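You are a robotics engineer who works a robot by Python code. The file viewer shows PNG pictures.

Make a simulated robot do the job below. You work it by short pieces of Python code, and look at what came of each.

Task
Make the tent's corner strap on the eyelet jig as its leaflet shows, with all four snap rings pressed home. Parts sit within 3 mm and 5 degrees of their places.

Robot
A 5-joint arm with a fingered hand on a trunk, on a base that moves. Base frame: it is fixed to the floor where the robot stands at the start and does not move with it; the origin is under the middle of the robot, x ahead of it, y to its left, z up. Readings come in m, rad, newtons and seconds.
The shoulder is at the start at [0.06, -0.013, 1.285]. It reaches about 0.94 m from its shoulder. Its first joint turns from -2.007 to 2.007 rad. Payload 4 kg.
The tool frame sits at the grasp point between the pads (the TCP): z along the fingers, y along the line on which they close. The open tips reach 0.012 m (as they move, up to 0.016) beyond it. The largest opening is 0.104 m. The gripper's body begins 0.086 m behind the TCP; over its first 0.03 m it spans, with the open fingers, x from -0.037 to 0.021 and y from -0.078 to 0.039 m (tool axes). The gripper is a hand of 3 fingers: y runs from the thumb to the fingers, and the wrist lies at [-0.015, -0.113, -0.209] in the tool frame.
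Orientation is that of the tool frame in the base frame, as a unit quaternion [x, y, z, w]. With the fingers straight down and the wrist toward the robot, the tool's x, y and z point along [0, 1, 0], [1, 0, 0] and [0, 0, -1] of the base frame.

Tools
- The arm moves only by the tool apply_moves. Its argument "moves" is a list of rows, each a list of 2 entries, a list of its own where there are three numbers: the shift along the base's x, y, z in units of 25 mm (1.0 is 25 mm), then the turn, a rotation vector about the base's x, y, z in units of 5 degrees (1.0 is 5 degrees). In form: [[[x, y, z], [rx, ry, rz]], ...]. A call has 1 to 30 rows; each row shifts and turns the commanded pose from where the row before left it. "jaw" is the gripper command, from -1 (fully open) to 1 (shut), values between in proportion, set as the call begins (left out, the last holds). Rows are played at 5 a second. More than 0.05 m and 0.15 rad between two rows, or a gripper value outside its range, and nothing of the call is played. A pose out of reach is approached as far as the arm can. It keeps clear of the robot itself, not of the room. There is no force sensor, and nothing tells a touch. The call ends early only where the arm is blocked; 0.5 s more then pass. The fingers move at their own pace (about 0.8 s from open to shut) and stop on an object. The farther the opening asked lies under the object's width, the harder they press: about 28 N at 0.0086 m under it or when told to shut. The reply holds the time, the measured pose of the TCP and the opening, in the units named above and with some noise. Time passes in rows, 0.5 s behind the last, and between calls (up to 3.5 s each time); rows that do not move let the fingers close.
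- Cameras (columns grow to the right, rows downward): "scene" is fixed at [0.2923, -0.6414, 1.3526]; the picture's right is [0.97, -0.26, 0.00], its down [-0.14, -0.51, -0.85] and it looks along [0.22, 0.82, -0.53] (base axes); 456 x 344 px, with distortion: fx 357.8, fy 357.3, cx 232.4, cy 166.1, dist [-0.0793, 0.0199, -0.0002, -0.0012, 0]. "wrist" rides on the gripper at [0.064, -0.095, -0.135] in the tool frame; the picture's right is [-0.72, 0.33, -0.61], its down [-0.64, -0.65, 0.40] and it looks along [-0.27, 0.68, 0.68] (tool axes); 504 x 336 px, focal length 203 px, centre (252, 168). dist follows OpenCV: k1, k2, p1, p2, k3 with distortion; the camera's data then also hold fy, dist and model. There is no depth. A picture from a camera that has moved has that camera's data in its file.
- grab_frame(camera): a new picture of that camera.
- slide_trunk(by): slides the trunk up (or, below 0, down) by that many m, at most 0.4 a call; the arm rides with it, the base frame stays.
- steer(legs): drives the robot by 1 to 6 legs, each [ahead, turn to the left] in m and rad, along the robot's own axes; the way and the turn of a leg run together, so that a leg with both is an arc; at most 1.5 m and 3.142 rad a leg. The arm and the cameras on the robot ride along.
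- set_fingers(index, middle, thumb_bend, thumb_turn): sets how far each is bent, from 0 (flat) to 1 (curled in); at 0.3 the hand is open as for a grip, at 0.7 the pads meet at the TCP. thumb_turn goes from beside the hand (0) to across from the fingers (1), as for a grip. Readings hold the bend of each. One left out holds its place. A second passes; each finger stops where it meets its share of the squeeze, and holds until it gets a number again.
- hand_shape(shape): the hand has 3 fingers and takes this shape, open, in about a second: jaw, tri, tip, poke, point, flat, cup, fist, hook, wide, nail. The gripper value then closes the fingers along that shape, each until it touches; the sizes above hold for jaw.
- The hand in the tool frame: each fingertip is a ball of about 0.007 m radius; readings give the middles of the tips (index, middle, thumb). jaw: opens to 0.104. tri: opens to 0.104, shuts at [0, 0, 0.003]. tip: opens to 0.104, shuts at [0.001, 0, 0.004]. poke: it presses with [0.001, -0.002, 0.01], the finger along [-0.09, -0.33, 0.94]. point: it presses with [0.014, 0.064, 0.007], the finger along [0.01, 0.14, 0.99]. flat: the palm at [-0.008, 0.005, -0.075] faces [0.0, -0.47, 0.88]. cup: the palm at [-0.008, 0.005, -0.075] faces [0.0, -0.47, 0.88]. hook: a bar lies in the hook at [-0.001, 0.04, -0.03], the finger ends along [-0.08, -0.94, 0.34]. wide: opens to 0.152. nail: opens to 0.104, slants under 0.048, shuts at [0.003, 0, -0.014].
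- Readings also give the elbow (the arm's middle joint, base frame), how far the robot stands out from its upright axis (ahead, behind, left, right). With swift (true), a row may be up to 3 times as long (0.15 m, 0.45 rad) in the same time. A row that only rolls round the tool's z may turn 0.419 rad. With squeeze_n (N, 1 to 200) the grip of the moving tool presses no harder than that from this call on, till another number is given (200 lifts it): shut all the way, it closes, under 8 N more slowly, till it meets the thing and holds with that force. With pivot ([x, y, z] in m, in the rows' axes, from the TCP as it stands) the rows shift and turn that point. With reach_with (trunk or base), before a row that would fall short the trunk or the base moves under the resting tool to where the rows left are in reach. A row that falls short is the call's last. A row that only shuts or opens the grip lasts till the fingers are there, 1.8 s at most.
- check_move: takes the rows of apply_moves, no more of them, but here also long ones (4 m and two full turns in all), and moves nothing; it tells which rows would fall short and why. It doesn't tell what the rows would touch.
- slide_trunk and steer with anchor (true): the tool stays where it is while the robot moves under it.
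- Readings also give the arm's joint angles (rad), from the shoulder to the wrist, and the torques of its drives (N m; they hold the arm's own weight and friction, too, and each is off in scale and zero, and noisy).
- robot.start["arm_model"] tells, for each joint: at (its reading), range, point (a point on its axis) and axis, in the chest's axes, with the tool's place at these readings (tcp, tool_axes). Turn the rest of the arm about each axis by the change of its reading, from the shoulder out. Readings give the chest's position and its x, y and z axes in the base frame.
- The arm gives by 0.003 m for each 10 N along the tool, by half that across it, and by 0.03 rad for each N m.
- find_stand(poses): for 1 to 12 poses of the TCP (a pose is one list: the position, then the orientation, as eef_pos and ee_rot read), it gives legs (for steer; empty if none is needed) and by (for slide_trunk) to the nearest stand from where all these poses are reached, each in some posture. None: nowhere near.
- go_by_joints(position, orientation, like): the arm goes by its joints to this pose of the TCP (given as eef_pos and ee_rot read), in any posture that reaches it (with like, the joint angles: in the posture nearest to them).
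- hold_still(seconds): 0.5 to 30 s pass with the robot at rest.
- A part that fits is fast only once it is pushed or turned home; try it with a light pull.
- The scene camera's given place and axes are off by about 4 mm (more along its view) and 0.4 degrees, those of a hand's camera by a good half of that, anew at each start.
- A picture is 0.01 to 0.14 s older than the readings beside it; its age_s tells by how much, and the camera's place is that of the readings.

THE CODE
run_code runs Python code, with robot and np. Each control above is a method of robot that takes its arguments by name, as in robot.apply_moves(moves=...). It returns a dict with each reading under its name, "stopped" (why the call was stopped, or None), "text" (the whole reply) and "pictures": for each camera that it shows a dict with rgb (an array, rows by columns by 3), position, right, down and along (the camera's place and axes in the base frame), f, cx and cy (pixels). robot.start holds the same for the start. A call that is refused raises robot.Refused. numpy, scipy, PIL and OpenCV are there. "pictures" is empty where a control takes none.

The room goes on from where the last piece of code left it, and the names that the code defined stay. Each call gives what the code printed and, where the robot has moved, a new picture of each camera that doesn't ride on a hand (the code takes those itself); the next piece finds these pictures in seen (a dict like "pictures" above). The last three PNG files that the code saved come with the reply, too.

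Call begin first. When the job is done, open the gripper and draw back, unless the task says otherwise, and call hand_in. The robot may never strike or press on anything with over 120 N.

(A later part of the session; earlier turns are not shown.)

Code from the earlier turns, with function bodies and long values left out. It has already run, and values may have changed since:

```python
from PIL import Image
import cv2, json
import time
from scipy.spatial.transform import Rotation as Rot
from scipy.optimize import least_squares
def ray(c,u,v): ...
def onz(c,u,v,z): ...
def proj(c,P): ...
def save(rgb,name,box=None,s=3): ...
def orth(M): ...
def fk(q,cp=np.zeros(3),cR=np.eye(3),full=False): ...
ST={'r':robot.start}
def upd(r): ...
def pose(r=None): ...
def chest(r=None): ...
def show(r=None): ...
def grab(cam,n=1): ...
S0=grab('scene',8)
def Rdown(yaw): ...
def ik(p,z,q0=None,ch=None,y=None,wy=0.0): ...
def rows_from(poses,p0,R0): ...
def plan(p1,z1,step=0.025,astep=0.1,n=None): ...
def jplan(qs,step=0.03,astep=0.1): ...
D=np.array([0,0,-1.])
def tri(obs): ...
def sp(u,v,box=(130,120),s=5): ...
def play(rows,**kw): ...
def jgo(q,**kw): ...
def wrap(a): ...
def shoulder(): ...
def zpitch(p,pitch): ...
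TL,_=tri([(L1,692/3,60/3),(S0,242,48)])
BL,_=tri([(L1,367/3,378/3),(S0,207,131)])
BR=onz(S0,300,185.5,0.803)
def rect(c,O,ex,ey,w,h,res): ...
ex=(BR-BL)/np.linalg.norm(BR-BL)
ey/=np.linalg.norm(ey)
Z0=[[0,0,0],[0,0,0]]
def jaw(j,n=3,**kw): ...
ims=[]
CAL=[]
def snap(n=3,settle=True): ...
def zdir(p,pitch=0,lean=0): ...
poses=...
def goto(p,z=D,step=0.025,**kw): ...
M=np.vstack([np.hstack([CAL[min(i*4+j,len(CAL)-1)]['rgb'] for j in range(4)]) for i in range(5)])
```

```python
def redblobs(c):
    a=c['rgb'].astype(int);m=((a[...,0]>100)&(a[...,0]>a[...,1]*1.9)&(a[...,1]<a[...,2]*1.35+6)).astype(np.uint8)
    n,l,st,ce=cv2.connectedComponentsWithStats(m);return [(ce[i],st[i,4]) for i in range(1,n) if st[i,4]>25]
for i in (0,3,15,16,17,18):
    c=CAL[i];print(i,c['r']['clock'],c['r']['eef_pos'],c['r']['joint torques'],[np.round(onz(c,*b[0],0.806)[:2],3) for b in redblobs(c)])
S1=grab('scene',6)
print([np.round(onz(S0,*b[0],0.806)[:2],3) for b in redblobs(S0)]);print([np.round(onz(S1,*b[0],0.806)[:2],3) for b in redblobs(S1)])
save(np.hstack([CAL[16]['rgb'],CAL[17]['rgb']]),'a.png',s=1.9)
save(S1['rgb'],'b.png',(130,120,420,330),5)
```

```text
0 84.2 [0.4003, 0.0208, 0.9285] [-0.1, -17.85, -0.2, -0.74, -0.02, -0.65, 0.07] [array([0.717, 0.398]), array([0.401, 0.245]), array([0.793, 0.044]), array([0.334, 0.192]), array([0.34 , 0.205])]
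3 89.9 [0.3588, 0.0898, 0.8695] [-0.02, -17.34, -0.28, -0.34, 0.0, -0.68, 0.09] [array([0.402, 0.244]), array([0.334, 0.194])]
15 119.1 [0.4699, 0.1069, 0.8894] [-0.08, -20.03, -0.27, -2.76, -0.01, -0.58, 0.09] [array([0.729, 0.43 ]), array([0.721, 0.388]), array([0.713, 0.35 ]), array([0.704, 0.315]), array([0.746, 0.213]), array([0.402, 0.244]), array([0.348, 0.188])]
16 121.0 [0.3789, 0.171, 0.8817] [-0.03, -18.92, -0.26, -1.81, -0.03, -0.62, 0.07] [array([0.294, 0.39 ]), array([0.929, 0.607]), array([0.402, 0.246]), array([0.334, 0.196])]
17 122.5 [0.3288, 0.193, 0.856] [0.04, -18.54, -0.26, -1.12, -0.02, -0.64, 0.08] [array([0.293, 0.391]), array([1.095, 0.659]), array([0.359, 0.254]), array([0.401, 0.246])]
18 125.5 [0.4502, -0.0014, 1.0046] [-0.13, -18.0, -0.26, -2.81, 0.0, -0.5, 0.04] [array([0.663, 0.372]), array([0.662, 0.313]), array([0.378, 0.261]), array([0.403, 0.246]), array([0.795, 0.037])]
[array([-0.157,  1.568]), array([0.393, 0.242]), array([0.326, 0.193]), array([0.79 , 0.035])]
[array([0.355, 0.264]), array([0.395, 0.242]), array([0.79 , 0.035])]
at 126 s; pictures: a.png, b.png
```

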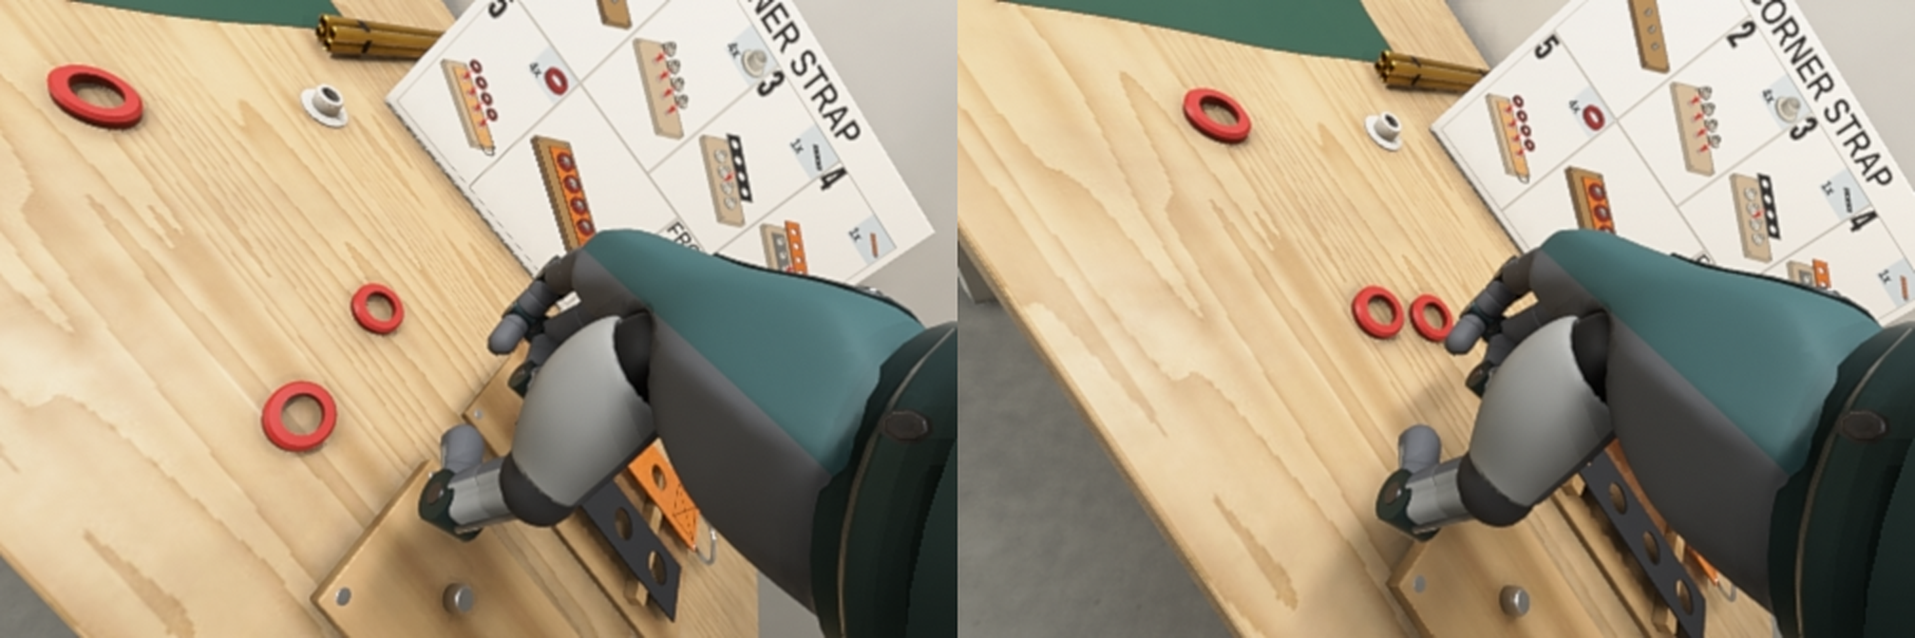

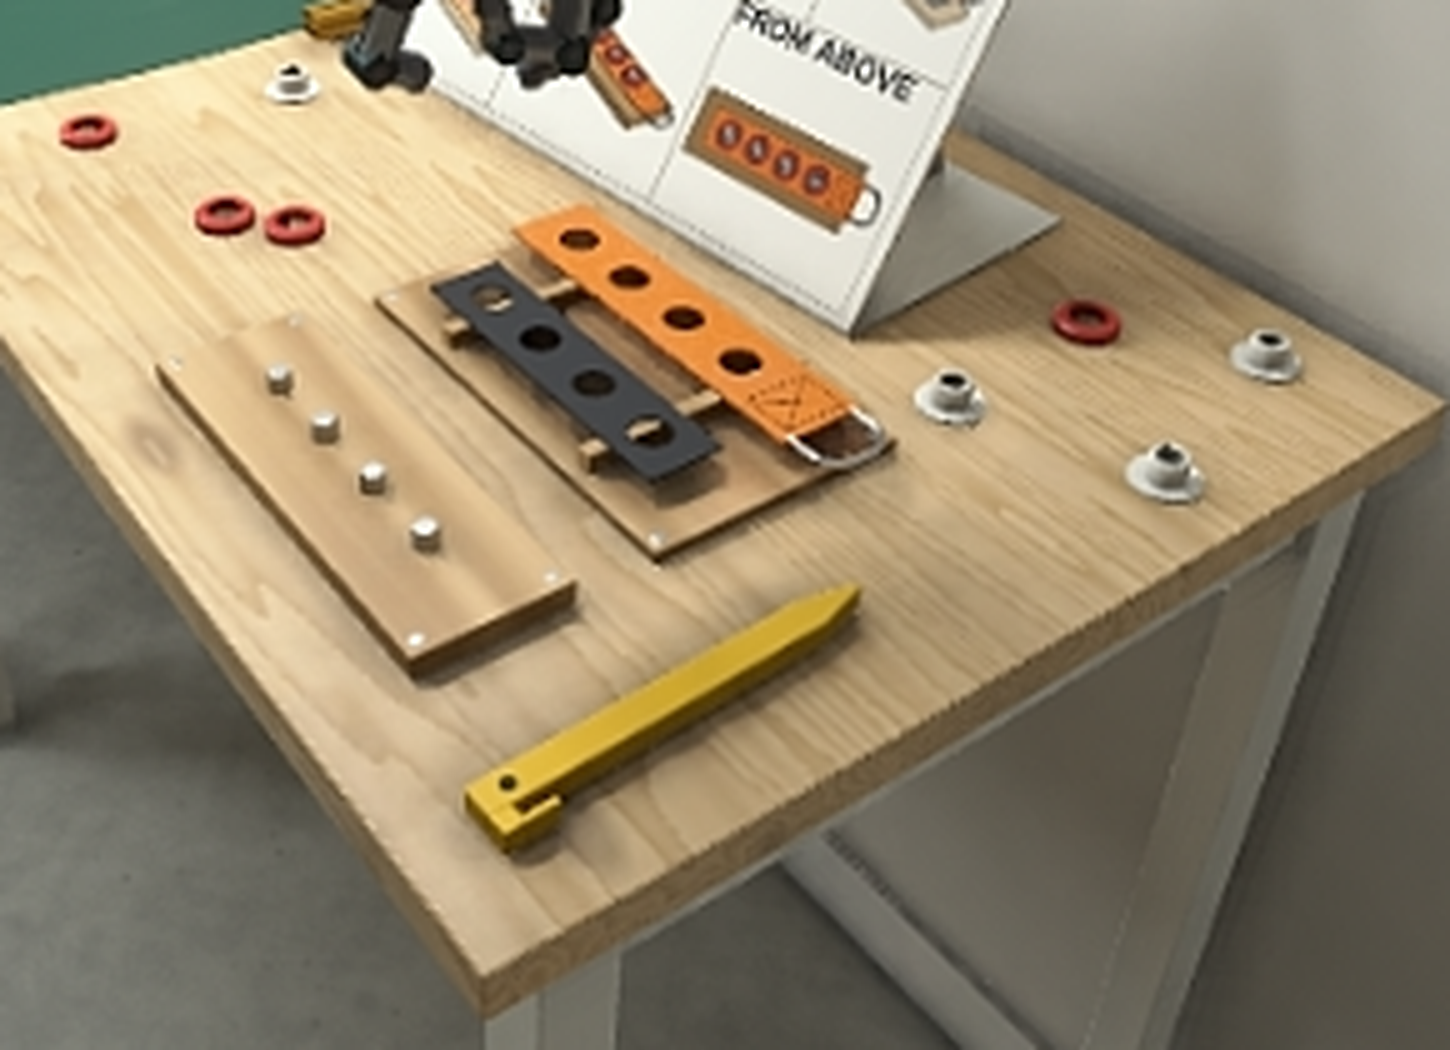

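```python
def camR(c): return orth(np.stack([c['right'],c['down'],c['along']],1))
for c in CAL:
    p,R=pose(c['r']);pf,Rf=fk(c['r']['joint angles'],*chest(c['r']))
    print(np.round(R.T@(c['position']-p)*1000,1),np.round(Rot.from_matrix(R.T@camR(c)).as_rotvec(),4),np.round((pf-p)*1000,1),np.round(Rot.from_matrix(Rf@R.T).as_rotvec(),4))
st=np.stack([c['rgb'].astype(float) for c in CAL])
hm=np.zeros((336,504),np.uint8)
cv2.fillPoly(hm,[np.array([(250,172),(262,148),(300,128),(312,116),(345,115),(420,138),(470,145),(504,165),(504,336),(415,336),(375,300),(340,235),(300,262),(275,280),(240,292),(215,275),(218,235),(232,218),(256,218),(256,200)])],1)
hm=cv2.dilate(hm,np.ones((7,7),np.uint8))
im=st.mean(0).astype(np.uint8).copy();cs,_=cv2.findContours(hm,cv2.RETR_EXTERNAL,cv2.CHAIN_APPROX_NONE);cv2.drawContours(im,cs,-1,(255,0,0),1);save(im,'a.png',s=2)
```

```text
[  63.6  -95.4 -136.3] [-0.6755  0.836   2.3449] [ 0.3 -0.4  0.8] [0.001  0.0021 0.0005]
[  63.5  -95.6 -138. ] [-0.6765  0.8393  2.3463] [0.6 0.1 0.5] [0.0022 0.0012 0.0003]
[  63.8  -97.8 -135.7] [-0.6789  0.8362  2.3456] [ 0.5 -0.1 -0.4] [-0.0001 -0.0012 -0.0004]
[  63.3  -95.7 -135.9] [-0.6775  0.8361  2.3429] [-0.1  0.6 -1. ] [-0.0011  0.0003  0.0013]
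[  63.9  -95.9 -135. ] [-0.6761  0.8319  2.3457] [ 1.5 -0.3 -1. ] [0.0001 0.0005 0.0001]
[  62.4  -94.9 -134.2] [-0.6783  0.8394  2.3455] [ 0.6  0.3 -1.4] [ 0.0009 -0.0007 -0.0013]
[  63.6  -95.2 -135.9] [-0.6779  0.8342  2.345 ] [ 0.9 -0.1 -0.4] [ 0.      0.0023 -0.001 ]
[  62.8  -94.1 -135.9] [-0.6778  0.838   2.3442] [ 2.   0.6 -0.6] [ 0.0005 -0.0015  0.0015]
[  64.7  -95.7 -134.9] [-0.6781  0.8386  2.3466] [-0.1  1.3 -1.2] [ 0.0013  0.0019 -0.002 ]
[  64.9  -95.8 -134.6] [-0.6777  0.8356  2.3449] [ 1.8  1.1 -0.5] [-0.0023 -0.0007  0.    ]
[  63.   -95.2 -137.2] [-0.6799  0.8361  2.3452] [-0.3 -0.6 -0.1] [-0.001   0.0017  0.0008]
[  63.9  -95.1 -135.3] [-0.6804  0.8368  2.3456] [ 1.9 -0.2 -0.3] [ 0.0001 -0.0026 -0.001 ]
[  64.9  -95.7 -135.5] [-0.6801  0.8337  2.3458] [-0.9  1.1 -1.8] [-0.0023  0.0009 -0.0007]
[  62.9  -94.8 -135.5] [-0.6774  0.8344  2.347 ] [ 1.4 -0.4 -0.7] [ 0.0001  0.0015 -0.0002]
[  62.9  -97.6 -135.7] [-0.68    0.8351  2.3424] [ 0.1 -1.5 -0.6] [-0.0011 -0.0016  0.0001]
[  63.2  -96.3 -135.9] [-0.6765  0.8378  2.3488] [ 0.9 -0.   0.1] [ 0.004   0.0002 -0.0034]
[  64.5  -95.4 -136.6] [-0.6802  0.8318  2.3452] [-0.2 -1.2 -0.8] [-0.0041  0.003  -0.0012]
[  64.1  -95.4 -137.9] [-0.6772  0.8334  2.3492] [ 1.1 -0.3  0.6] [-0.0005  0.0021 -0.0018]
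[  64.3  -95.  -134.8] [-0.6782  0.838   2.3452] [ 0.4  0.1 -0.7] [-0.001   0.0003 -0.001 ]
at 126 s; pictures: a.png
```

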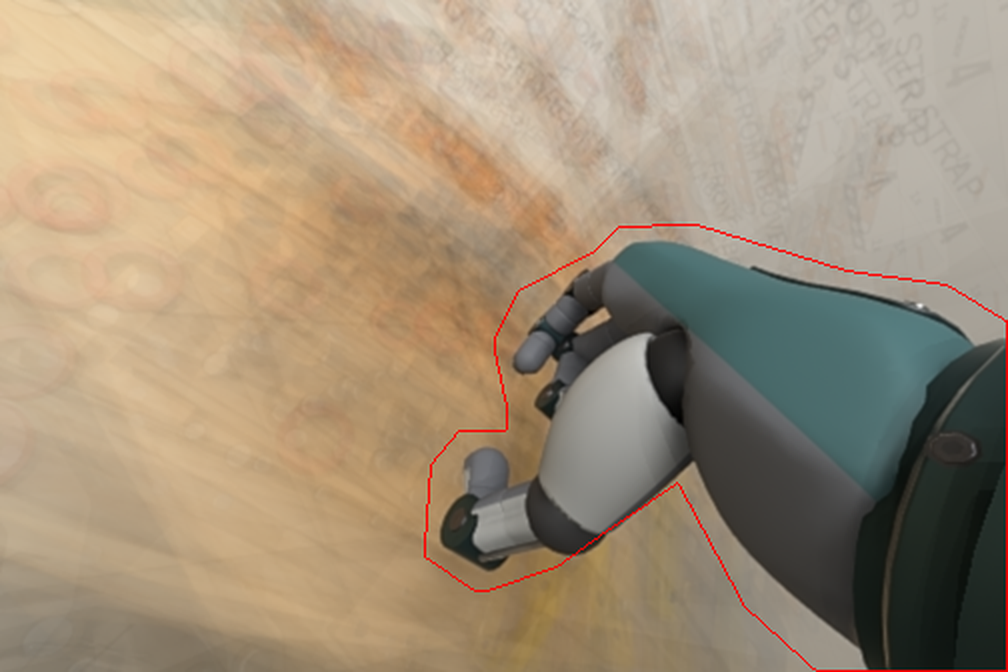

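```python
cv2.fillPoly(hm,[np.array([(270,260),(340,225),(345,250),(300,285),(265,290)])],1)
def gray(c):
    if 'g' not in c:
        a=c['rgb'].astype(np.float32);c['g']=(0.3*a[...,0]+0.45*a[...,1]+0.25*a[...,2])
    return c['g']
def setpose(c,p,R):
    d=dict(c);d['position']=np.array(p);d['right'],d['down'],d['along']=R[:,0].copy(),R[:,1].copy(),R[:,2].copy();return d
def patch(c,P,e1,e2,h,res,mask=None):
    a=np.arange(-h,h+1)*res;X=P+a[None,:,None]*e1+a[:,None,None]*e2
    if ((X.reshape(-1,3)-c['position'])@c['along']).min()<0.03: return None
    uv=proj(c,X.reshape(-1,3)).reshape(len(a),len(a),2).astype(np.float32)
    H,Wd=c['rgb'].shape[:2]
    if uv[...,0].min()<1 or uv[...,1].min()<1 or uv[...,0].max()>Wd-2 or uv[...,1].max()>H-2: return None
    if mask is not None and cv2.remap(mask,uv[...,0],uv[...,1],cv2.INTER_NEAREST).any(): return None
    return cv2.remap(gray(c),uv[...,0],uv[...,1],cv2.INTER_CUBIC)
def ncc(T,I):
    m=cv2.matchTemplate(I,T,cv2.TM_CCOEFF_NORMED);y,x=np.unravel_index(m.argmax(),m.shape)
    if not(0<y<m.shape[0]-1 and 0<x<m.shape[1]-1): return None
    n=m[y-1:y+2,x-1:x+2].astype(float)
    g=np.array([n[1,2]-n[1,0],n[2,1]-n[0,1]])/2
    Hs=np.array([[n[1,2]+n[1,0]-2*n[1,1],(n[2,2]+n[0,0]-n[0,2]-n[2,0])/4],[0,n[2,1]+n[0,1]-2*n[1,1]]]);Hs[1,0]=Hs[0,1]
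    ev=np.linalg.eigvalsh(-Hs)
    if ev[0]<1e-4: return None
    d=-np.linalg.solve(Hs,g)
    if np.abs(d).max()>1.2: return None
    return np.array([x,y])+d-(m.shape[0]-1)/2,m[y,x],ev
TH=np.radians(19.7);EU=np.array([np.cos(TH),np.sin(TH),0]);EV=np.array([-np.sin(TH),np.cos(TH),0]);EZ=np.array([0,0,1.])
JC=np.array([0.393,0.018,0])
def uvz(P): P=np.array(P)-JC;return np.stack([P@EU,P@EV,P@EZ],-1)
def xyz(u,v,z): return JC+u*EU+v*EV+z*EZ
def ortho(c,z,u0,u1,v0,v1,res=0.0003):
    # picture: up = +u, left = +v
    return rect(c,xyz(u1,v1,z),-EV,-EU,v1-v0,u1-u0,res)
Image.fromarray(ortho(CAL[18],0.815,-0.1,0.26,-0.22,0.22,0.0004)).save('a.png')
Image.fromarray(ortho(CAL[6],0.815,-0.1,0.26,-0.22,0.22,0.0004)).save('b.png')
```

```text
at 126 s; pictures: a.png, b.png
```

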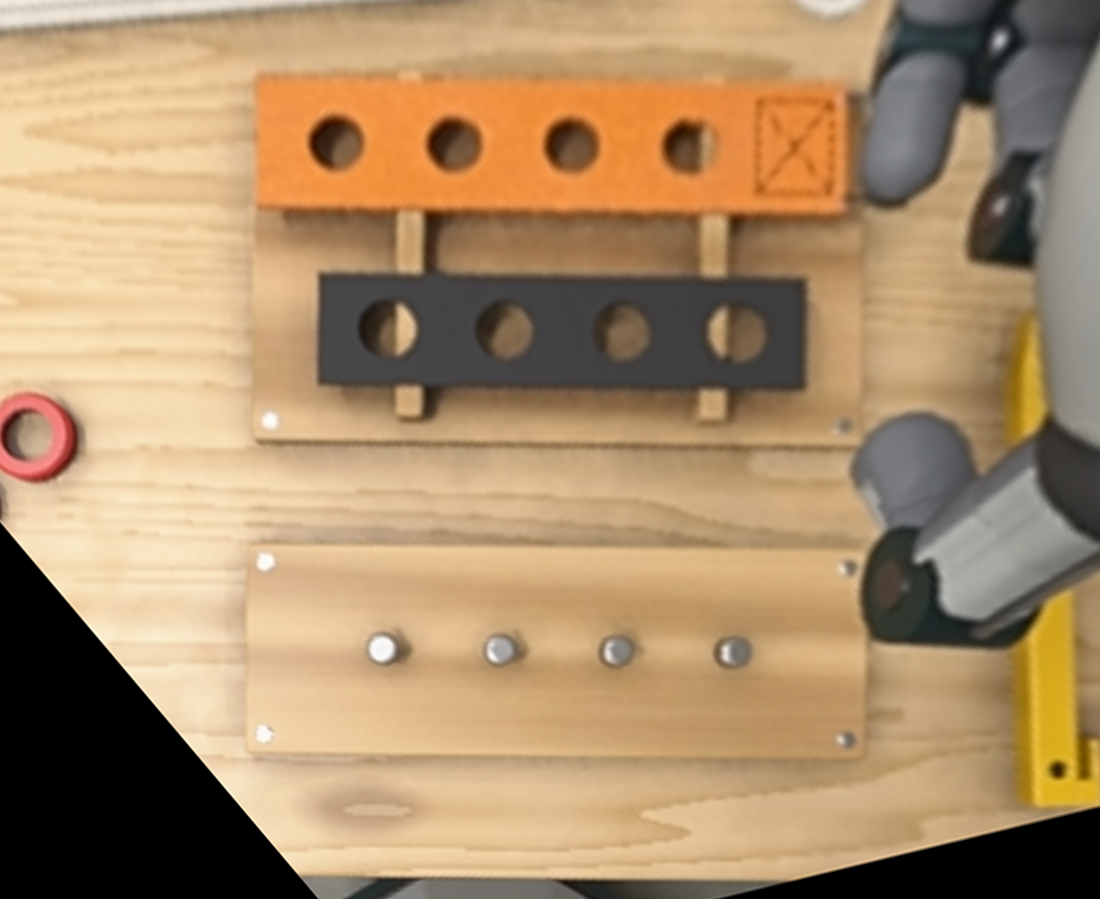

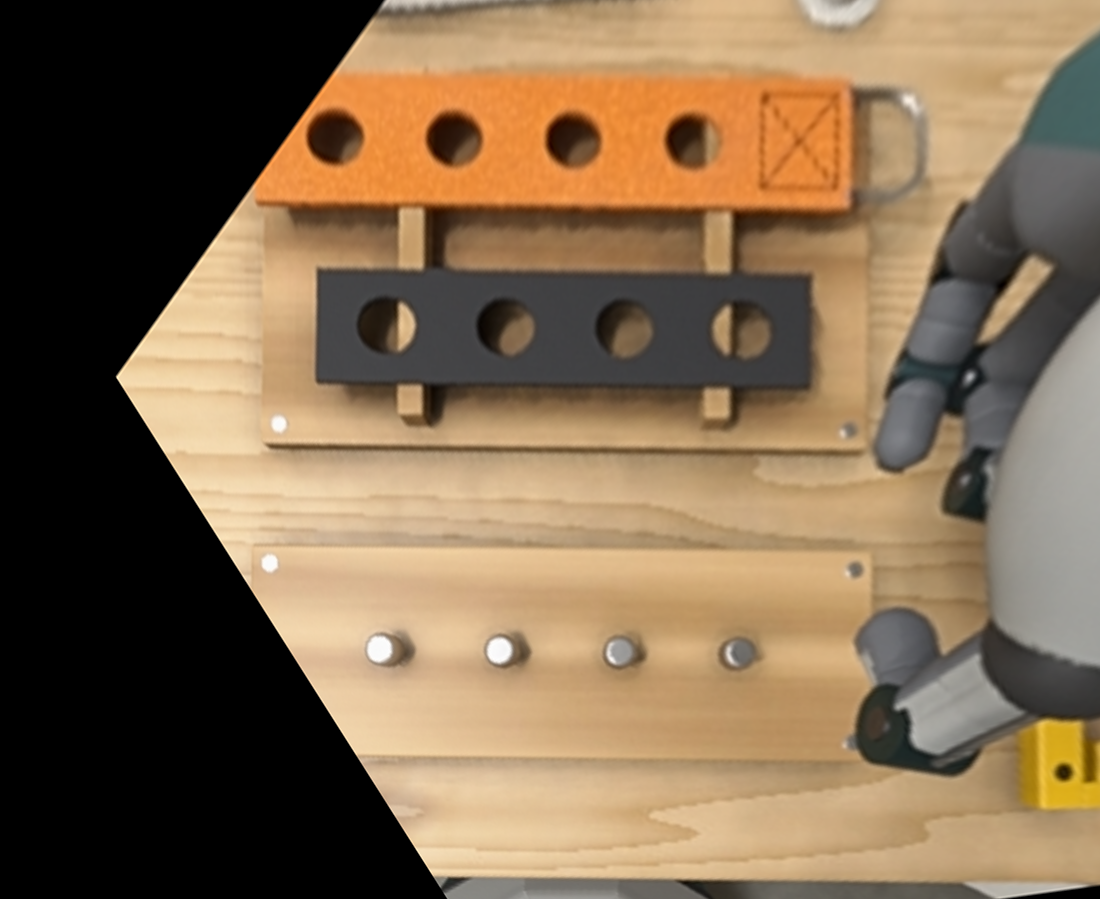

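```python
from scipy.sparse import lil_matrix
CAM0p=np.mean([pose(c['r'])[1].T@(c['position']-pose(c['r'])[0]) for c in CAL],0)
CAM0R=orth(np.mean([pose(c['r'])[1].T@camR(c) for c in CAL],0));print(CAM0p,CAM0R.T)
LN=np.cross(ex,ey)
def table_ok(P):
    u,v,_=uvz(P)
    if not(-0.075<u<0.5 and -0.24<v<0.42): return False
    if -0.06<u<0.30 and -0.165<v<0.145: return False
    if u>0.19 and v>-0.1: return False
    if v<-0.15 and u<0.18: return False
    for q in([0.334,0.195],[0.36,0.26],[0.40,0.245],[0.293,0.39],[0.425,0.42],[0.79,0.04],[0.68,0.0],[0.86,-0.03],[0.74,-0.09]):
        if np.hypot(*(P[:2]-q))<0.04: return False
    return True
def hp(im,s=6): return im-cv2.GaussianBlur(im,(0,0),s)
feats=[]
def addf(P,e1,e2,h,res,kind): feats.append(dict(P=np.array(P,float),e1=e1,e2=e2,h=h,res=res,kind=kind))
for ci in (16,17,3,0,4,5,6,13):
    c=CAL[ci];res=0.0007
    im=ortho(c,0.80,-0.08,0.5,-0.25,0.42,res).astype(np.float32).mean(2)
    pts=cv2.goodFeaturesToTrack(cv2.GaussianBlur(im,(0,0),1),1500,0.0002,14,blockSize=11)
    for x,y in pts[:,0]:
        P=xyz(0.5-y*res,0.42-x*res,0.80)
        if not table_ok(P) or np.linalg.norm(P-c['position'])>0.33 or patch(c,P,EU,EV,14,res,hm) is None: continue
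        if any(np.linalg.norm(f['P']-P)<0.013 for f in feats): continue
        addf(P,EU,EV,14,res,'table')
print(len(feats))
for ci in (15,16,12):
    c=CAL[ci];res=0.001
    im=rect(c,TL,ex,ey,0.42,0.29,res).astype(np.float32).mean(2)
    pts=cv2.goodFeaturesToTrack(cv2.GaussianBlur(im,(0,0),1),150,0.02,14,blockSize=9)
    for x,y in pts[:,0]:
        if not(18<x<395 and 15<y<272): continue
        P=TL+x*res*ex+y*res*ey
        if patch(c,P,ex,ey,12,res,hm) is None or any(np.linalg.norm(f['P']-P)<0.016 for f in feats): continue
        addf(P,ex,ey,12,res,'leaf')
print(len(feats))
def o2(px,py,z,c=CAL[18]):
    P=xyz(0.26-py*0.0004,0.22-px*0.0004,0.815);return onz(c,*proj(c,P)[0],z)
for px,py in[(265,561),(264,734),(847,568),(846,740)]: addf(o2(px,py,0.813),EU,EV,9,0.0005,'screw')
for px,py in[(270,420),(842,426)]: addf(o2(px,py,0.806),EU,EV,9,0.0005,'screw2')
addf(o2(795,147,0.823),EU,EV,28,0.0007,'stitch')
def match_all(cams,feats,sr=8,thr=0.75):
    obs=[]
    for fi,f in enumerate(feats):
        n=np.cross(f['e1'],f['e2']);sc=[]
        for ci,c in enumerate(cams):
            d=f['P']-c['position'];z=d@c['along']
            if z<0.05: continue
            px=z/203*np.sqrt(np.linalg.norm(d)/abs(d@n))*np.sqrt(z/np.linalg.norm(d))
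            I=patch(c,f['P'],f['e1'],f['e2'],f['h']+sr,f['res'])
            if I is None or px>f['res']*3.2 or patch(c,f['P'],f['e1'],f['e2'],f['h']+2,f['res'],hm) is None: continue
            sc.append((px,ci,I))
        if len(sc)<3: continue
        sc.sort(key=lambda t:t[0]);k=len(sc)//4
        T=hp(cv2.GaussianBlur(sc[k][2],(0,0),0.8))[sr:-sr,sr:-sr];o=[]
        for px,ci,I in sc:
            m=ncc(T,hp(cv2.GaussianBlur(I,(0,0),0.8)))
            if m is None or m[1]<thr or m[2][0]/m[2][1]<0.06: continue
            o.append((fi,ci,proj(cams[ci],f['P']+f['res']*(m[0][0]*f['e1']+m[0][1]*f['e2']))[0]))
        if len(o)>=3: obs+=o
    return obs
obs=match_all(CAL,feats);print(len(obs),len(set(o[0] for o in obs)),np.bincount([o[1] for o in obs]))
import collections;print(collections.Counter(feats[o[0]]['kind'] for o in obs))
```

```text
[ 0.0637 -0.0956 -0.1358] [[-0.7193  0.3262 -0.6133]
 [-0.6406 -0.6531  0.4039]
 [-0.2688  0.6834  0.6787]]
137
198
560 86 [48 36 14 56 39 17  8 18 51 39 13 54 19  6 11 32 35 23 41]
Counter({'leaf': 307, 'table': 222, 'screw': 22, 'screw2': 6, 'stitch': 3})
at 126 s; pictures: none, as the robot has not moved
```

```python
def readpose(c):
    # mean of eef reading and camera reading, as tool pose
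    p,R=pose(c['r']);Rc=camR(c)@CAM0R.T;pc=c['position']-Rc@CAM0p
    return p,R,pc,Rc
def BA(cams,feats,obs,x0=None):
    fid=sorted(set(o[0] for o in obs));fm={f:i for i,f in enumerate(fid)}
    fi=np.array([fm[o[0]] for o in obs]);ci=np.array([o[1] for o in obs]);uv=np.array([o[2] for o in obs])
    N=len(cams);RP=[readpose(c) for c in cams]
    P0=np.array([r[0] for r in RP]);R0=Rot.from_matrix([r[1] for r in RP]);P1=np.array([r[2] for r in RP]);R1=Rot.from_matrix([r[3] for r in RP])
    tab=np.array([feats[f]['kind']=='table' for f in fid])
    def unpack(x):
        he=x[:6];d=x[9:9+6*N].reshape(N,6);X=x[9+6*N:].reshape(-1,3)
        pt=P0+d[:,:3];Rt=Rot.from_rotvec(d[:,3:])*R0
        cp=pt+Rt.apply(CAM0p+he[:3]);cR=Rt*Rot.from_rotvec(he[3:])*Rot.from_matrix(CAM0R)
        return he,d,X,pt,Rt,cp,cR
    def f(x):
        he,d,X,pt,Rt,cp,cR=unpack(x)
        Y=cR[ci].inv().apply(X[fi]-cp[ci]);e=(np.array([252,168])+203*Y[:,:2]/Y[:,2:]+x[7:9]-uv)/0.2
        e=e/np.sqrt(np.sqrt(1+(e**2).sum(1,keepdims=True)/4))
        return np.concatenate([e.ravel(),d[:,:3].ravel()/0.0006,d[:,3:].ravel()/0.002,(pt-P1).ravel()/0.0008,(Rt*R1.inv()).as_rotvec().ravel()/0.002,he[:3]/0.0025,he[3:]/0.004,(X[tab,2]-x[6])/0.0001,(x[7:9]+0.0)/0.5])
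    x=np.concatenate([np.zeros(6),[0.8,0,0],np.zeros(6*N),np.array([feats[f]['P'] for f in fid]).ravel()])
    s=least_squares(f,x,method='lm',x_scale='jac',max_nfev=30*len(x))
    he,d,X,pt,Rt,cp,cR=unpack(s.x)
    Y=cR[ci].inv().apply(X[fi]-cp[ci]);e=np.array([252,168])+203*Y[:,:2]/Y[:,2:]+s.x[7:9]-uv
    cov=np.linalg.inv(s.jac.T@s.jac)
    print('he',he*1000,'sd',np.sqrt(np.diag(cov))[:9]*1000,'tz',s.x[6],'pp',s.x[7:9],'med px',np.median(np.linalg.norm(e,axis=1)))
    return dict(he=he,tz=s.x[6],pp=s.x[7:9],X=dict(zip(fid,X)),pt=pt,Rt=Rt,cp=cp,cR=cR,e=e,P0=P0,P1=P1,R0=R0,R1=R1)
t=time.time();B=BA(CAL,feats,obs);print(time.time()-t)
def applyB(B,cams):
    out=[]
    for i,c in enumerate(cams):
        d=setpose(c,B['cp'][i],B['cR'][i].as_matrix());d['cx']=252+B['pp'][0];d['cy']=168+B['pp'][1];out.append(d)
    return out
CB=applyB(B,CAL)
for f in feats:
    if f['kind']=='table':f['P'][2]=B['tz']
for k,X in B['X'].items(): feats[k]['P']=X
obs=match_all(CB,feats,sr=4,thr=0.7);print(len(obs));B=BA(CAL,feats,obs);CB=applyB(B,CAL)
for k,X in B['X'].items():
    feats[k]['P']=X
    if feats[k]['kind'] not in('table','leaf'):print(feats[k]['kind'],uvz(X))
PF=np.array([fk(c['r']['joint angles'],*chest(c['r']))[0] for c in CAL])
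for n,P in(('eef',B['P0']),('cam',B['P1']),('fk',PF)): print(n,(P-B['pt']).mean(0)*1000,(P-B['pt']).std(0)*1000)
print((B['R0']*B['Rt'].inv()).as_rotvec().std(0),(B['R1']*B['Rt'].inv()).as_rotvec().std(0))
```

```text
he [ 1.2724  2.1451  0.4856 -0.8811 -1.2016 -0.4499] sd [  0.4541   0.5216   0.7312   1.0123   0.8688   1.2407   0.7283 173.6338 168.5499] tz 0.8004700701205737 pp [-0.4089 -0.4759] med px 0.04621037763296099
8.473495721817017
594
he [ 1.2756  2.1737  0.4893 -0.8581 -1.1065 -0.3857] sd [  0.4493   0.5151   0.7274   0.9691   0.8299   1.227    0.7227 163.2252 162.8013] tz 0.8003767840533114 pp [-0.3987 -0.4559] med px 0.04260866579118665
screw [0.0368 0.1155 0.8131]
screw [-0.0326  0.1145  0.8144]
screw [-0.034  -0.1164  0.8134]
screw2 [0.0978 0.116  0.8066]
stitch [ 0.1976 -0.0946  0.8243]
eef [0.0277 0.0342 0.0197] [0.4301 0.5552 0.542 ]
cam [-0.0494 -0.0609 -0.035 ] [0.7208 0.6445 0.6013]
fk [ 0.6824  0.0346 -0.4684] [0.5605 0.3745 0.3463]
[0.0015 0.0009 0.0012] [0.0007 0.0007 0.0009]
at 126 s; pictures: none, as the robot has not moved
```

```python
HEp=CAM0p+B['he'][:3];HER=CAM0R@Rot.from_rotvec(B['he'][3:]).as_matrix();PP=B['pp'].copy()
def samp(c,P,img=None):
    uv=proj(c,P.reshape(-1,3)).astype(np.float32).reshape(P.shape[:-1]+(2,))
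    im=c['rgb'].astype(np.float32) if img is None else img
    return cv2.remap(im,uv[...,0],uv[...,1],cv2.INTER_CUBIC),uv
def edges(c,C,r,w=0.002,angs=None,nrm=EZ,mask=None,fn=None,sign=0,thr=4):
    angs=np.linspace(0,2*np.pi,48,endpoint=False) if angs is None else np.asarray(angs)
    e1=np.cross([0,1.,0],nrm);e1/=np.linalg.norm(e1);e2=np.cross(nrm,e1)
    dirs=np.cos(angs)[:,None]*e1+np.sin(angs)[:,None]*e2
    rs=r+np.linspace(-w,w,41);P=np.array(C)+dirs[:,None,:]*rs[None,:,None]
    im=c['rgb'].astype(np.float32)
    if fn: im=fn(im).astype(np.float32)
    v,uv=samp(c,P,im)
    if v.ndim==2:v=v[...,None]
    from scipy.ndimage import gaussian_filter1d
    out=[];H,Wd=im.shape[:2]
    for i in range(len(angs)):
        if uv[i].min()<2 or uv[i,:,0].max()>Wd-3 or uv[i,:,1].max()>H-3: continue
        if mask is not None and mask[uv[i,:,1].astype(int),uv[i,:,0].astype(int)].any(): continue
        ppx=np.linalg.norm(uv[i,-1]-uv[i,0])/40
        g=gaussian_filter1d(v[i],min(6,0.4/ppx),axis=0,order=1,mode='nearest')/ppx
        g=np.linalg.norm(g,axis=1) if sign==0 else sign*g.mean(1)
        k=g.argmax()
        if k<2 or k>38 or g[k]<thr: continue
        dk=0.5*(g[k-1]-g[k+1])/(g[k-1]+g[k+1]-2*g[k]-1e-9)
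        out.append(uv[i,k]+(uv[i,k+1]-uv[i,k-1])/2*dk)
    return np.array(out).reshape(-1,2)
def rays(c,uv):
    if c.get('dist') is not None: return np.array([ray(c,*p) for p in uv]).reshape(-1,3)
    return np.array(c['along'])+np.outer((uv[:,0]-c['cx'])/c['f'],c['right'])+np.outer((uv[:,1]-c['cy'])/c['f'],c['down'])
def fitcirc(cams,C,r,free='xyzr',ws=(0.003,0.0015,0.0012),angf=None,**kw):
    x=np.array([*C,r],float);idx=['xyzr'.index(k) for k in free]
    for w in ws:
        E=[(c['position'],rays(c,edges(c,x[:3],x[3],w,angs=None if angf is None else angf(c,x),**kw))) for c in cams];E=[e for e in E if len(e[1])>5]
        if not E: return None,None
        def f(y):
            xx=x.copy();xx[idx]=y
            return np.concatenate([np.linalg.norm((o+d*((xx[2]-o[2])/d[:,2:]))[:,:2]-xx[:2],axis=1)-xx[3] for o,d in E])*1000
        s=least_squares(f,x[idx],loss='cauchy',f_scale=0.2,x_scale=0.001);x[idx]=s.x
    return x,(len(s.fun),round(float(np.median(np.abs(s.fun))),3))
def near(P,cams,dmax=0.27): return [c for c in cams if np.linalg.norm(P-c['position'])<dmax]
PEG=[];BK=[];OR=[]
for px,py in[(383,648),(499,649),(616,650),(733,651)]:
    P=o2(px,py,0.823,CB[18]);x,s=fitcirc(near(P,CB),P,0.0048,mask=hm,ws=(0.002,0.0012,0.001),sign=-1);print('peg',uvz(x[:3])*1000,x[3]*2000,s);PEG.append(x)
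for px,py in[(388,328),(504,329),(621,331),(737,333)]:
    P=o2(px,py,0.823,CB[18]);x,s=fitcirc(near(P,CB,0.3),P,0.011,mask=hm);print('bk',uvz(x[:3])*1000,x[3]*2000,s);BK.append(x)
for px,py in[(335,142),(454,143),(572,144),(690,145)]:
    P=o2(px,py,0.823,CB[18]);x,s=fitcirc(near(P,CB,0.33),P,0.0105,mask=hm);print('or',uvz(x[:3])*1000,x[3]*2000,s);OR.append(x)
def crop(c,P,h=30,s=10,circs=(),pts=()):
    u,v=proj(c,P)[0];u0,v0=int(round(u))-h,int(round(v))-h
    im=np.array(Image.fromarray(c['rgb']).crop((u0,v0,u0+2*h,v0+2*h)).resize((2*h*s,2*h*s),Image.BICUBIC))
    for C,r,*col in circs:
        a=np.linspace(0,2*np.pi,40,endpoint=False);q=(proj(c,np.array(C)+r*np.stack([np.cos(a),np.sin(a),0*a],1))-[u0,v0]+.5)*s
        for k in q: cv2.circle(im,(int(k[0]),int(k[1])),1,col[0] if col else (0,255,0),-1)
    for Q in pts:
        k=(proj(c,Q)[0]-[u0,v0]+.5)*s;cv2.drawMarker(im,(int(k[0]),int(k[1])),(0,0,255),cv2.MARKER_CROSS,10,1)
    return im
def grid(ims,n=4):
    ims=list(ims)
    while len(ims)%n: ims.append(ims[0]*0)
    return np.vstack([np.hstack(ims[i:i+n]) for i in range(0,len(ims),n)])
Image.fromarray(grid([crop(CB[i],PEG[0][:3],20,10,[(PEG[0][:3],PEG[0][3])]) for i in (1,2,3,6,9,10,12,15)]+[crop(CB[i],P,30,7)[10:-10,10:-10] for i,P in ((16,[0.425,0.42,0.81]),(16,[0.334,0.196,0.805]),(16,[0.294,0.39,0.805]),(13,[0.675,0.0,0.81]))])).save('a.png')
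```

```text
peg [  1.566   65.42   824.3553] 9.760875405728763 (577, 0.121)
peg [  1.0896  19.5242 824.0592] 9.739949151058894 (417, 0.146)
peg [  0.3964 -26.4592 824.4492] 9.795809934066208 (264, 0.145)
peg [  0.0643 -72.1198 824.794 ] 9.909358638012257 (137, 0.174)
bk [126.7769  63.5989 822.7257] 22.343924470529714 (480, 0.173)
bk [126.18    17.6334 822.9229] 22.195946889987244 (399, 0.152)
bk [125.7143 -28.3256 822.8341] 22.29858804280891 (301, 0.173)
bk [125.3182 -74.1395 822.7247] 22.66757140609026 (175, 0.196)
or [198.9886  83.0027 823.1464] 21.79745862218209 (240, 0.145)
or [198.4382  36.9866 823.0196] 21.61086676647389 (240, 0.146)
or [197.7645  -8.9348 823.2584] 21.607057429983342 (240, 0.129)
or [197.6181 -55.2818 823.0992] 22.119466541408563 (192, 0.189)
at 126 s; pictures: a.png
```

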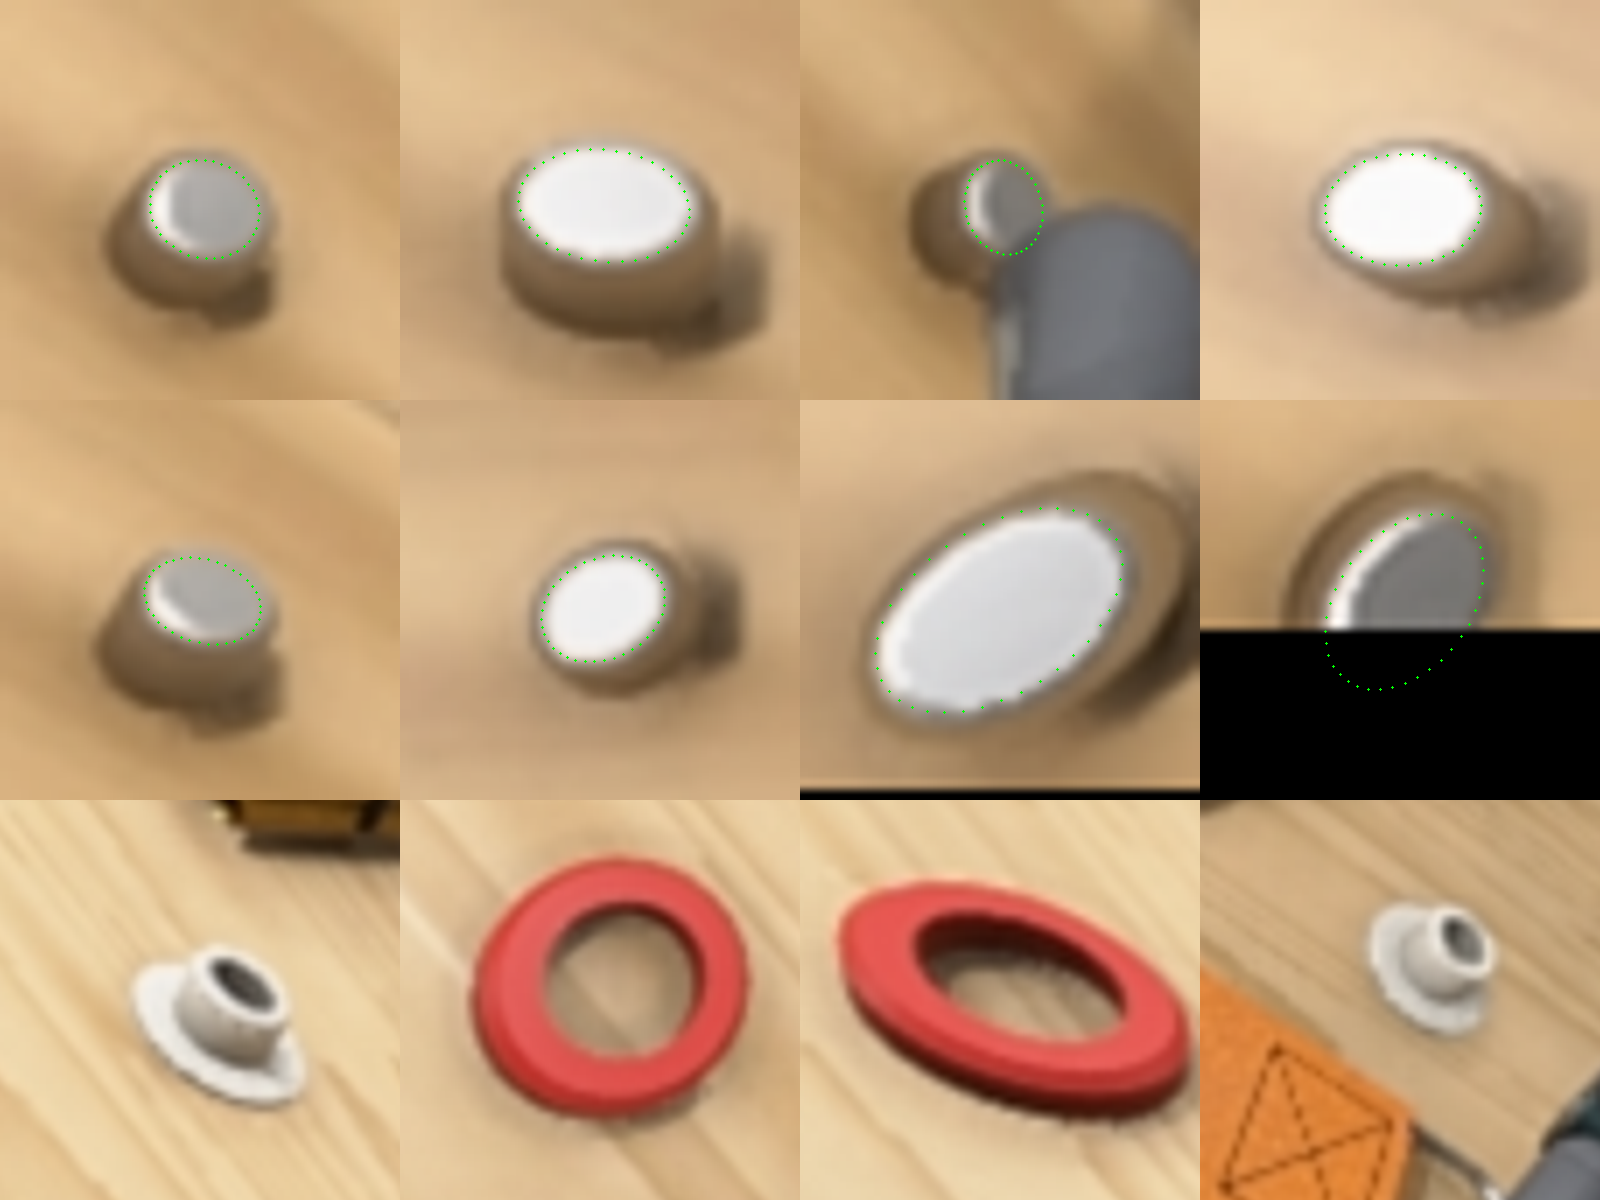

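```python
TH=np.radians(19.1);EU=np.array([np.cos(TH),np.sin(TH),0]);EV=np.array([-np.sin(TH),np.cos(TH),0])
JC=np.mean([p[:3] for p in PEG],0);JC[2]=0;print(JC)
for L in(PEG,BK,OR):print(np.array([uvz(p[:3]) for p in L])*1000)
EY={'L':onz(S1,*sp(292,71),0.816),'R1':onz(S1,*sp(953,380),0.816),'R2':onz(S1,*sp(1168,452),0.816),'R3':onz(S1,*sp(1270,338),0.816)}
RI={'A':onz(S1,*sp(225,211),0.806),'B':onz(S1,*sp(295,221),0.806),'C':onz(S1,*sp(89,128),0.806),'D':onz(S1,*sp(1086,317),0.806)}
x,y,h=ST['r']['robot x, y, heading'];print('base',uvz([x,y,0]),'sh',uvz(shoulder()))
for k,P in list(EY.items())+list(RI.items()): print(k,P,uvz(P))
print('leaf',uvz(BL),uvz(BR),uvz(TL),uvz(TL+BR-BL))
for ub in(-0.5,-0.42,-0.38,-0.35):
  for zs in(1.1,1.2,1.3,1.43):
    ch=(xyz(ub,0,zs),Rot.from_rotvec([0,0,TH]).as_matrix());o=''
    for k,P in [('jig',JC+[0,0,0.82]),('jigH',JC+[0,0,0.9])]+list(EY.items())+list(RI.items()):
        q,e=ik(P+[0.006,0,0],D,[0,1.4,0,1.5,0,-0.5,0],ch);o+=' %s:%s'%(k,'%.2f'%q[3] if e<0.002 else '--')
    print(ub,zs,o)
```

```text
[0.3949 0.0151 0.    ]
[[  0.0661  68.8332 824.3553]
 [  0.0704  22.9349 824.0592]
 [ -0.1412 -23.0533 824.4492]
 [  0.0048 -68.7148 824.794 ]]
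[[125.2893  68.3234 822.7257]
 [125.1737  22.3541 822.9229]
 [125.1893 -23.6073 822.8341]
 [125.273  -69.4228 822.7247]]
[[197.2938  88.4823 823.1464]
 [197.2253  42.4629 823.0196]
 [197.0325  -3.463  823.2584]
 [197.3714 -49.809  823.0992]]
base [-0.5084  0.0037  0.    ] sh [-0.4507  0.0054  1.4334]
L [0.4209 0.4225 0.816 ] [0.158  0.3765 0.816 ]
R1 [ 0.6892 -0.0028  0.816 ] [ 0.2723 -0.1131  0.816 ]
R2 [ 0.7634 -0.0826  0.816 ] [ 0.3162 -0.2129  0.816 ]
R3 [ 0.8684 -0.0134  0.816 ] [ 0.4382 -0.1819  0.816 ]
A [0.3572 0.2713 0.806 ] [0.0482 0.2545 0.806 ]
B [0.3954 0.2496 0.806 ] [0.0772 0.2214 0.806 ]
C [0.2853 0.3961 0.806 ] [0.0212 0.396  0.806 ]
D [0.7927 0.0421 0.806 ] [ 0.3848 -0.1046  0.806 ]
leaf [0.2272 0.3663 0.8138] [ 0.2742 -0.0393  0.803 ] [0.3766 0.3812 1.0667] [ 0.4236 -0.0244  1.0559]
-0.5 1.1  jig:2.34 jigH:2.37 L:1.28 R1:1.18 R2:0.64 R3:-- A:1.96 B:1.91 C:1.74 D:--
-0.5 1.2  jig:2.23 jigH:2.33 L:1.16 R1:1.05 R2:-- R3:-- A:1.85 B:1.80 C:1.63 D:--
-0.5 1.3  jig:2.04 jigH:2.20 L:0.90 R1:0.76 R2:-- R3:-- A:1.65 B:1.61 C:1.43 D:--
-0.5 1.43  jig:1.67 jigH:1.91 L:-- R1:-- R2:-- R3:-- A:1.26 B:1.20 C:0.98 D:--
-0.42 1.1  jig:-- jigH:-- L:1.61 R1:1.59 R2:1.25 R3:-- A:2.20 B:2.17 C:1.97 D:0.96
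-0.42 1.2  jig:2.45 jigH:-- L:1.50 R1:1.48 R2:1.13 R3:-- A:2.08 B:2.05 C:1.86 D:0.78
-0.42 1.3  jig:2.24 jigH:2.42 L:1.30 R1:1.28 R2:0.87 R3:-- A:1.89 B:1.86 C:1.66 D:--
-0.42 1.43  jig:1.87 jigH:2.11 L:0.81 R1:0.78 R2:-- R3:-- A:1.51 B:1.48 C:1.27 D:--
-0.38 1.1  jig:-- jigH:-- L:1.74 R1:1.76 R2:1.45 R3:0.72 A:2.31 B:2.29 C:2.07 D:1.23
-0.38 1.2  jig:2.56 jigH:-- L:1.64 R1:1.65 R2:1.34 R3:0.42 A:2.19 B:2.17 C:1.95 D:1.09
-0.38 1.3  jig:2.33 jigH:2.52 L:1.45 R1:1.46 R2:1.13 R3:-- A:1.99 B:1.96 C:1.76 D:0.80
-0.38 1.43  jig:1.94 jigH:2.19 L:1.02 R1:1.04 R2:0.44 R3:-- A:1.61 B:1.59 C:1.37 D:--
-0.35 1.1  jig:-- jigH:-- L:1.84 R1:1.87 R2:1.59 R3:0.98 A:2.39 B:2.37 C:2.13 D:1.39
-0.35 1.2  jig:-- jigH:-- L:1.74 R1:1.77 R2:1.48 R3:0.82 A:2.26 B:2.24 C:2.02 D:1.26
-0.35 1.3  jig:2.38 jigH:-- L:1.55 R1:1.58 R2:1.28 R3:-- A:2.05 B:2.04 C:1.82 D:1.02
-0.35 1.43  jig:1.99 jigH:2.24 L:1.15 R1:1.19 R2:0.78 R3:-- A:1.68 B:1.66 C:1.44 D:--
at 126 s; pictures: none, as the robot has not moved
```

```python
goto(xyz(-0.05,0,1.02))
r=upd(robot.steer(legs=[[0.125,0]]));show();x,y,h=r['robot x, y, heading'];print('base',uvz([x,y,0]),'sh',uvz(shoulder()))
r=upd(robot.slide_trunk(by=-0.10));show()
# map of patches: leaflet, table, jig screws
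MAP=[]
def addmap(cams,fl,sr=0):
    for f in fl:
        n=np.cross(f['e1'],f['e2']);sc=[]
        for c in cams:
            d=f['P']-c['position'];z=d@c['along']
            if z<0.05: continue
            px=z/203*np.sqrt(np.linalg.norm(d)/abs(d@n))*np.sqrt(z/np.linalg.norm(d))
            if px>f['res']*3 or patch(c,f['P'],f['e1'],f['e2'],f['h']+2,f['res'],c.get('hm',hm)) is None: continue
            I=patch(c,f['P'],f['e1'],f['e2'],f['h']+4,f['res'])
            if I is not None: sc.append((px,hp(cv2.GaussianBlur(I,(0,0),0.8))[4:-4,4:-4]))
        if not sc: continue
        sc.sort(key=lambda t:t[0]);T=np.mean([s[1] for s in sc[:4]],0).astype(np.float32)
        g=dict(f);g['T']=T;MAP.append(g)
addmap(CB,[feats[k] for k in B['X'] if feats[k]['kind']!='stitch']+[f for k,f in enumerate(feats) if k not in B['X'] and f['kind']=='table']);print(len(MAP))
def toolpose(c):
    R=camR(c)@HER.T;return c['position']-R@HEp,R
def localize(c,mask=None,verbose=True):
    mask=hm if mask is None else mask
    p,R,pc,Rc=readpose(c);pt=0.65*p+0.35*pc;Rt=orth(0.25*R+0.75*Rc)
    d=setpose(c,pt+Rt@HEp,Rt@HER);d['cx']=252+PP[0];d['cy']=168+PP[1];d['raw']=c
    X=[];UV=[];WT=[]
    for f in MAP:
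        dd=f['P']-d['position'];z=dd@d['along']
        if z<0.05: continue
        n=np.cross(f['e1'],f['e2']);px=z/203*np.sqrt(np.linalg.norm(dd)/abs(dd@n))*np.sqrt(z/np.linalg.norm(dd))
        if px>f['res']*3.2 or patch(d,f['P'],f['e1'],f['e2'],f['h']+1,f['res'],mask) is None: continue
        I=patch(d,f['P'],f['e1'],f['e2'],f['h']+6,f['res'])
        if I is None: continue
        m=ncc(f['T'],hp(cv2.GaussianBlur(I,(0,0),0.8)))
        if m is None or m[1]<0.7 or m[2][0]/m[2][1]<0.05: continue
        X.append(f['P']);UV.append(proj(d,f['P']+f['res']*(m[0][0]*f['e1']+m[0][1]*f['e2']))[0])
    d['n']=len(X);d['sd']=np.array([.5,.5,.5])
    if len(X)>=3:
        X=np.array(X);UV=np.array(UV)
        def mk(x):
            R=Rot.from_rotvec(x[3:]).as_matrix()@Rt;return setpose(d,pt+x[:3]+R@HEp,R@HER)
        def f(x):
            e=(proj(mk(x),X)-UV)/0.15;e=e/np.sqrt(1+(e**2).sum(1,keepdims=True)/4)**0.75
            return np.concatenate([e.ravel(),x[:3]/0.0007,x[3:]/0.0012])
        s=least_squares(f,np.zeros(6),x_scale=0.001);d=mk(s.x);d['sd']=np.sqrt(np.diag(np.linalg.inv(s.jac.T@s.jac)))[:3]*1000
        if verbose: print('  loc n',len(X),'med',np.round(np.median(np.linalg.norm(proj(d,X)-UV,axis=1)),2),'d',np.round(s.x*1000,1),'sd',np.round(d['sd'],2))
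    elif verbose: print('  loc: readings only')
    d['tp'],d['tR']=toolpose(d);return d
def look(n=3,**kw):
    return localize(snap(n),**kw)
for i in (1,2,12): d=localize(CAL[i]);print((d['tp']-B['pt'][i])*1000)
c=look();print(uvz(c['tp']));save(c['rgb'],'a.png',s=2)
```

```text
t 128.6 p [0.4669 0.041  1.0194] z [-0.0008 -0.0044 -1.    ] y [ 0.96   0.28  -0.002] open 0.0419 q [0.063, 1.004, 0.0, 2.288, 0.0, -0.796, -0.005] base [0.0234, -0.1058, 0.342] chz 1.4336
base [-0.3906  0.0074  0.    ] sh [-0.3277  0.0074  1.4335]
t 130.3 p [0.466  0.039  0.9189] z [-0.0008 -0.0044 -1.    ] y [ 0.96   0.28  -0.002] open 0.0419 q [0.063, 1.002, 0.0, 2.29, 0.0, -0.796, -0.005] base [0.0233, -0.1058, 0.342] chz 1.3331
188
  loc n 40 med 0.07 d [ 0.6  0.   0.4  0.2 -1.9  1.9] sd [0.04 0.05 0.1 ]
[ 0.3558 -0.108   0.215 ]
  loc n 15 med 0.12 d [ 0.5 -0.3 -0.1 -0.2 -2.7  1.8] sd [0.06 0.08 0.14]
[ 0.355  -0.1964  0.1679]
  loc n 21 med 0.07 d [ 0.2  0.2  0.4 -0.7 -0.8  0.3] sd [0.14 0.13 0.24]
[ 0.1863 -0.0199  0.6809]
  loc n 29 med 0.07 d [-0.1  0.4  0.6 -0.3 -1.4  0.2] sd [0.14 0.12 0.24]
[ 0.0754 -0.0002  0.9197]
at 131 s; pictures: scene, a.png
```

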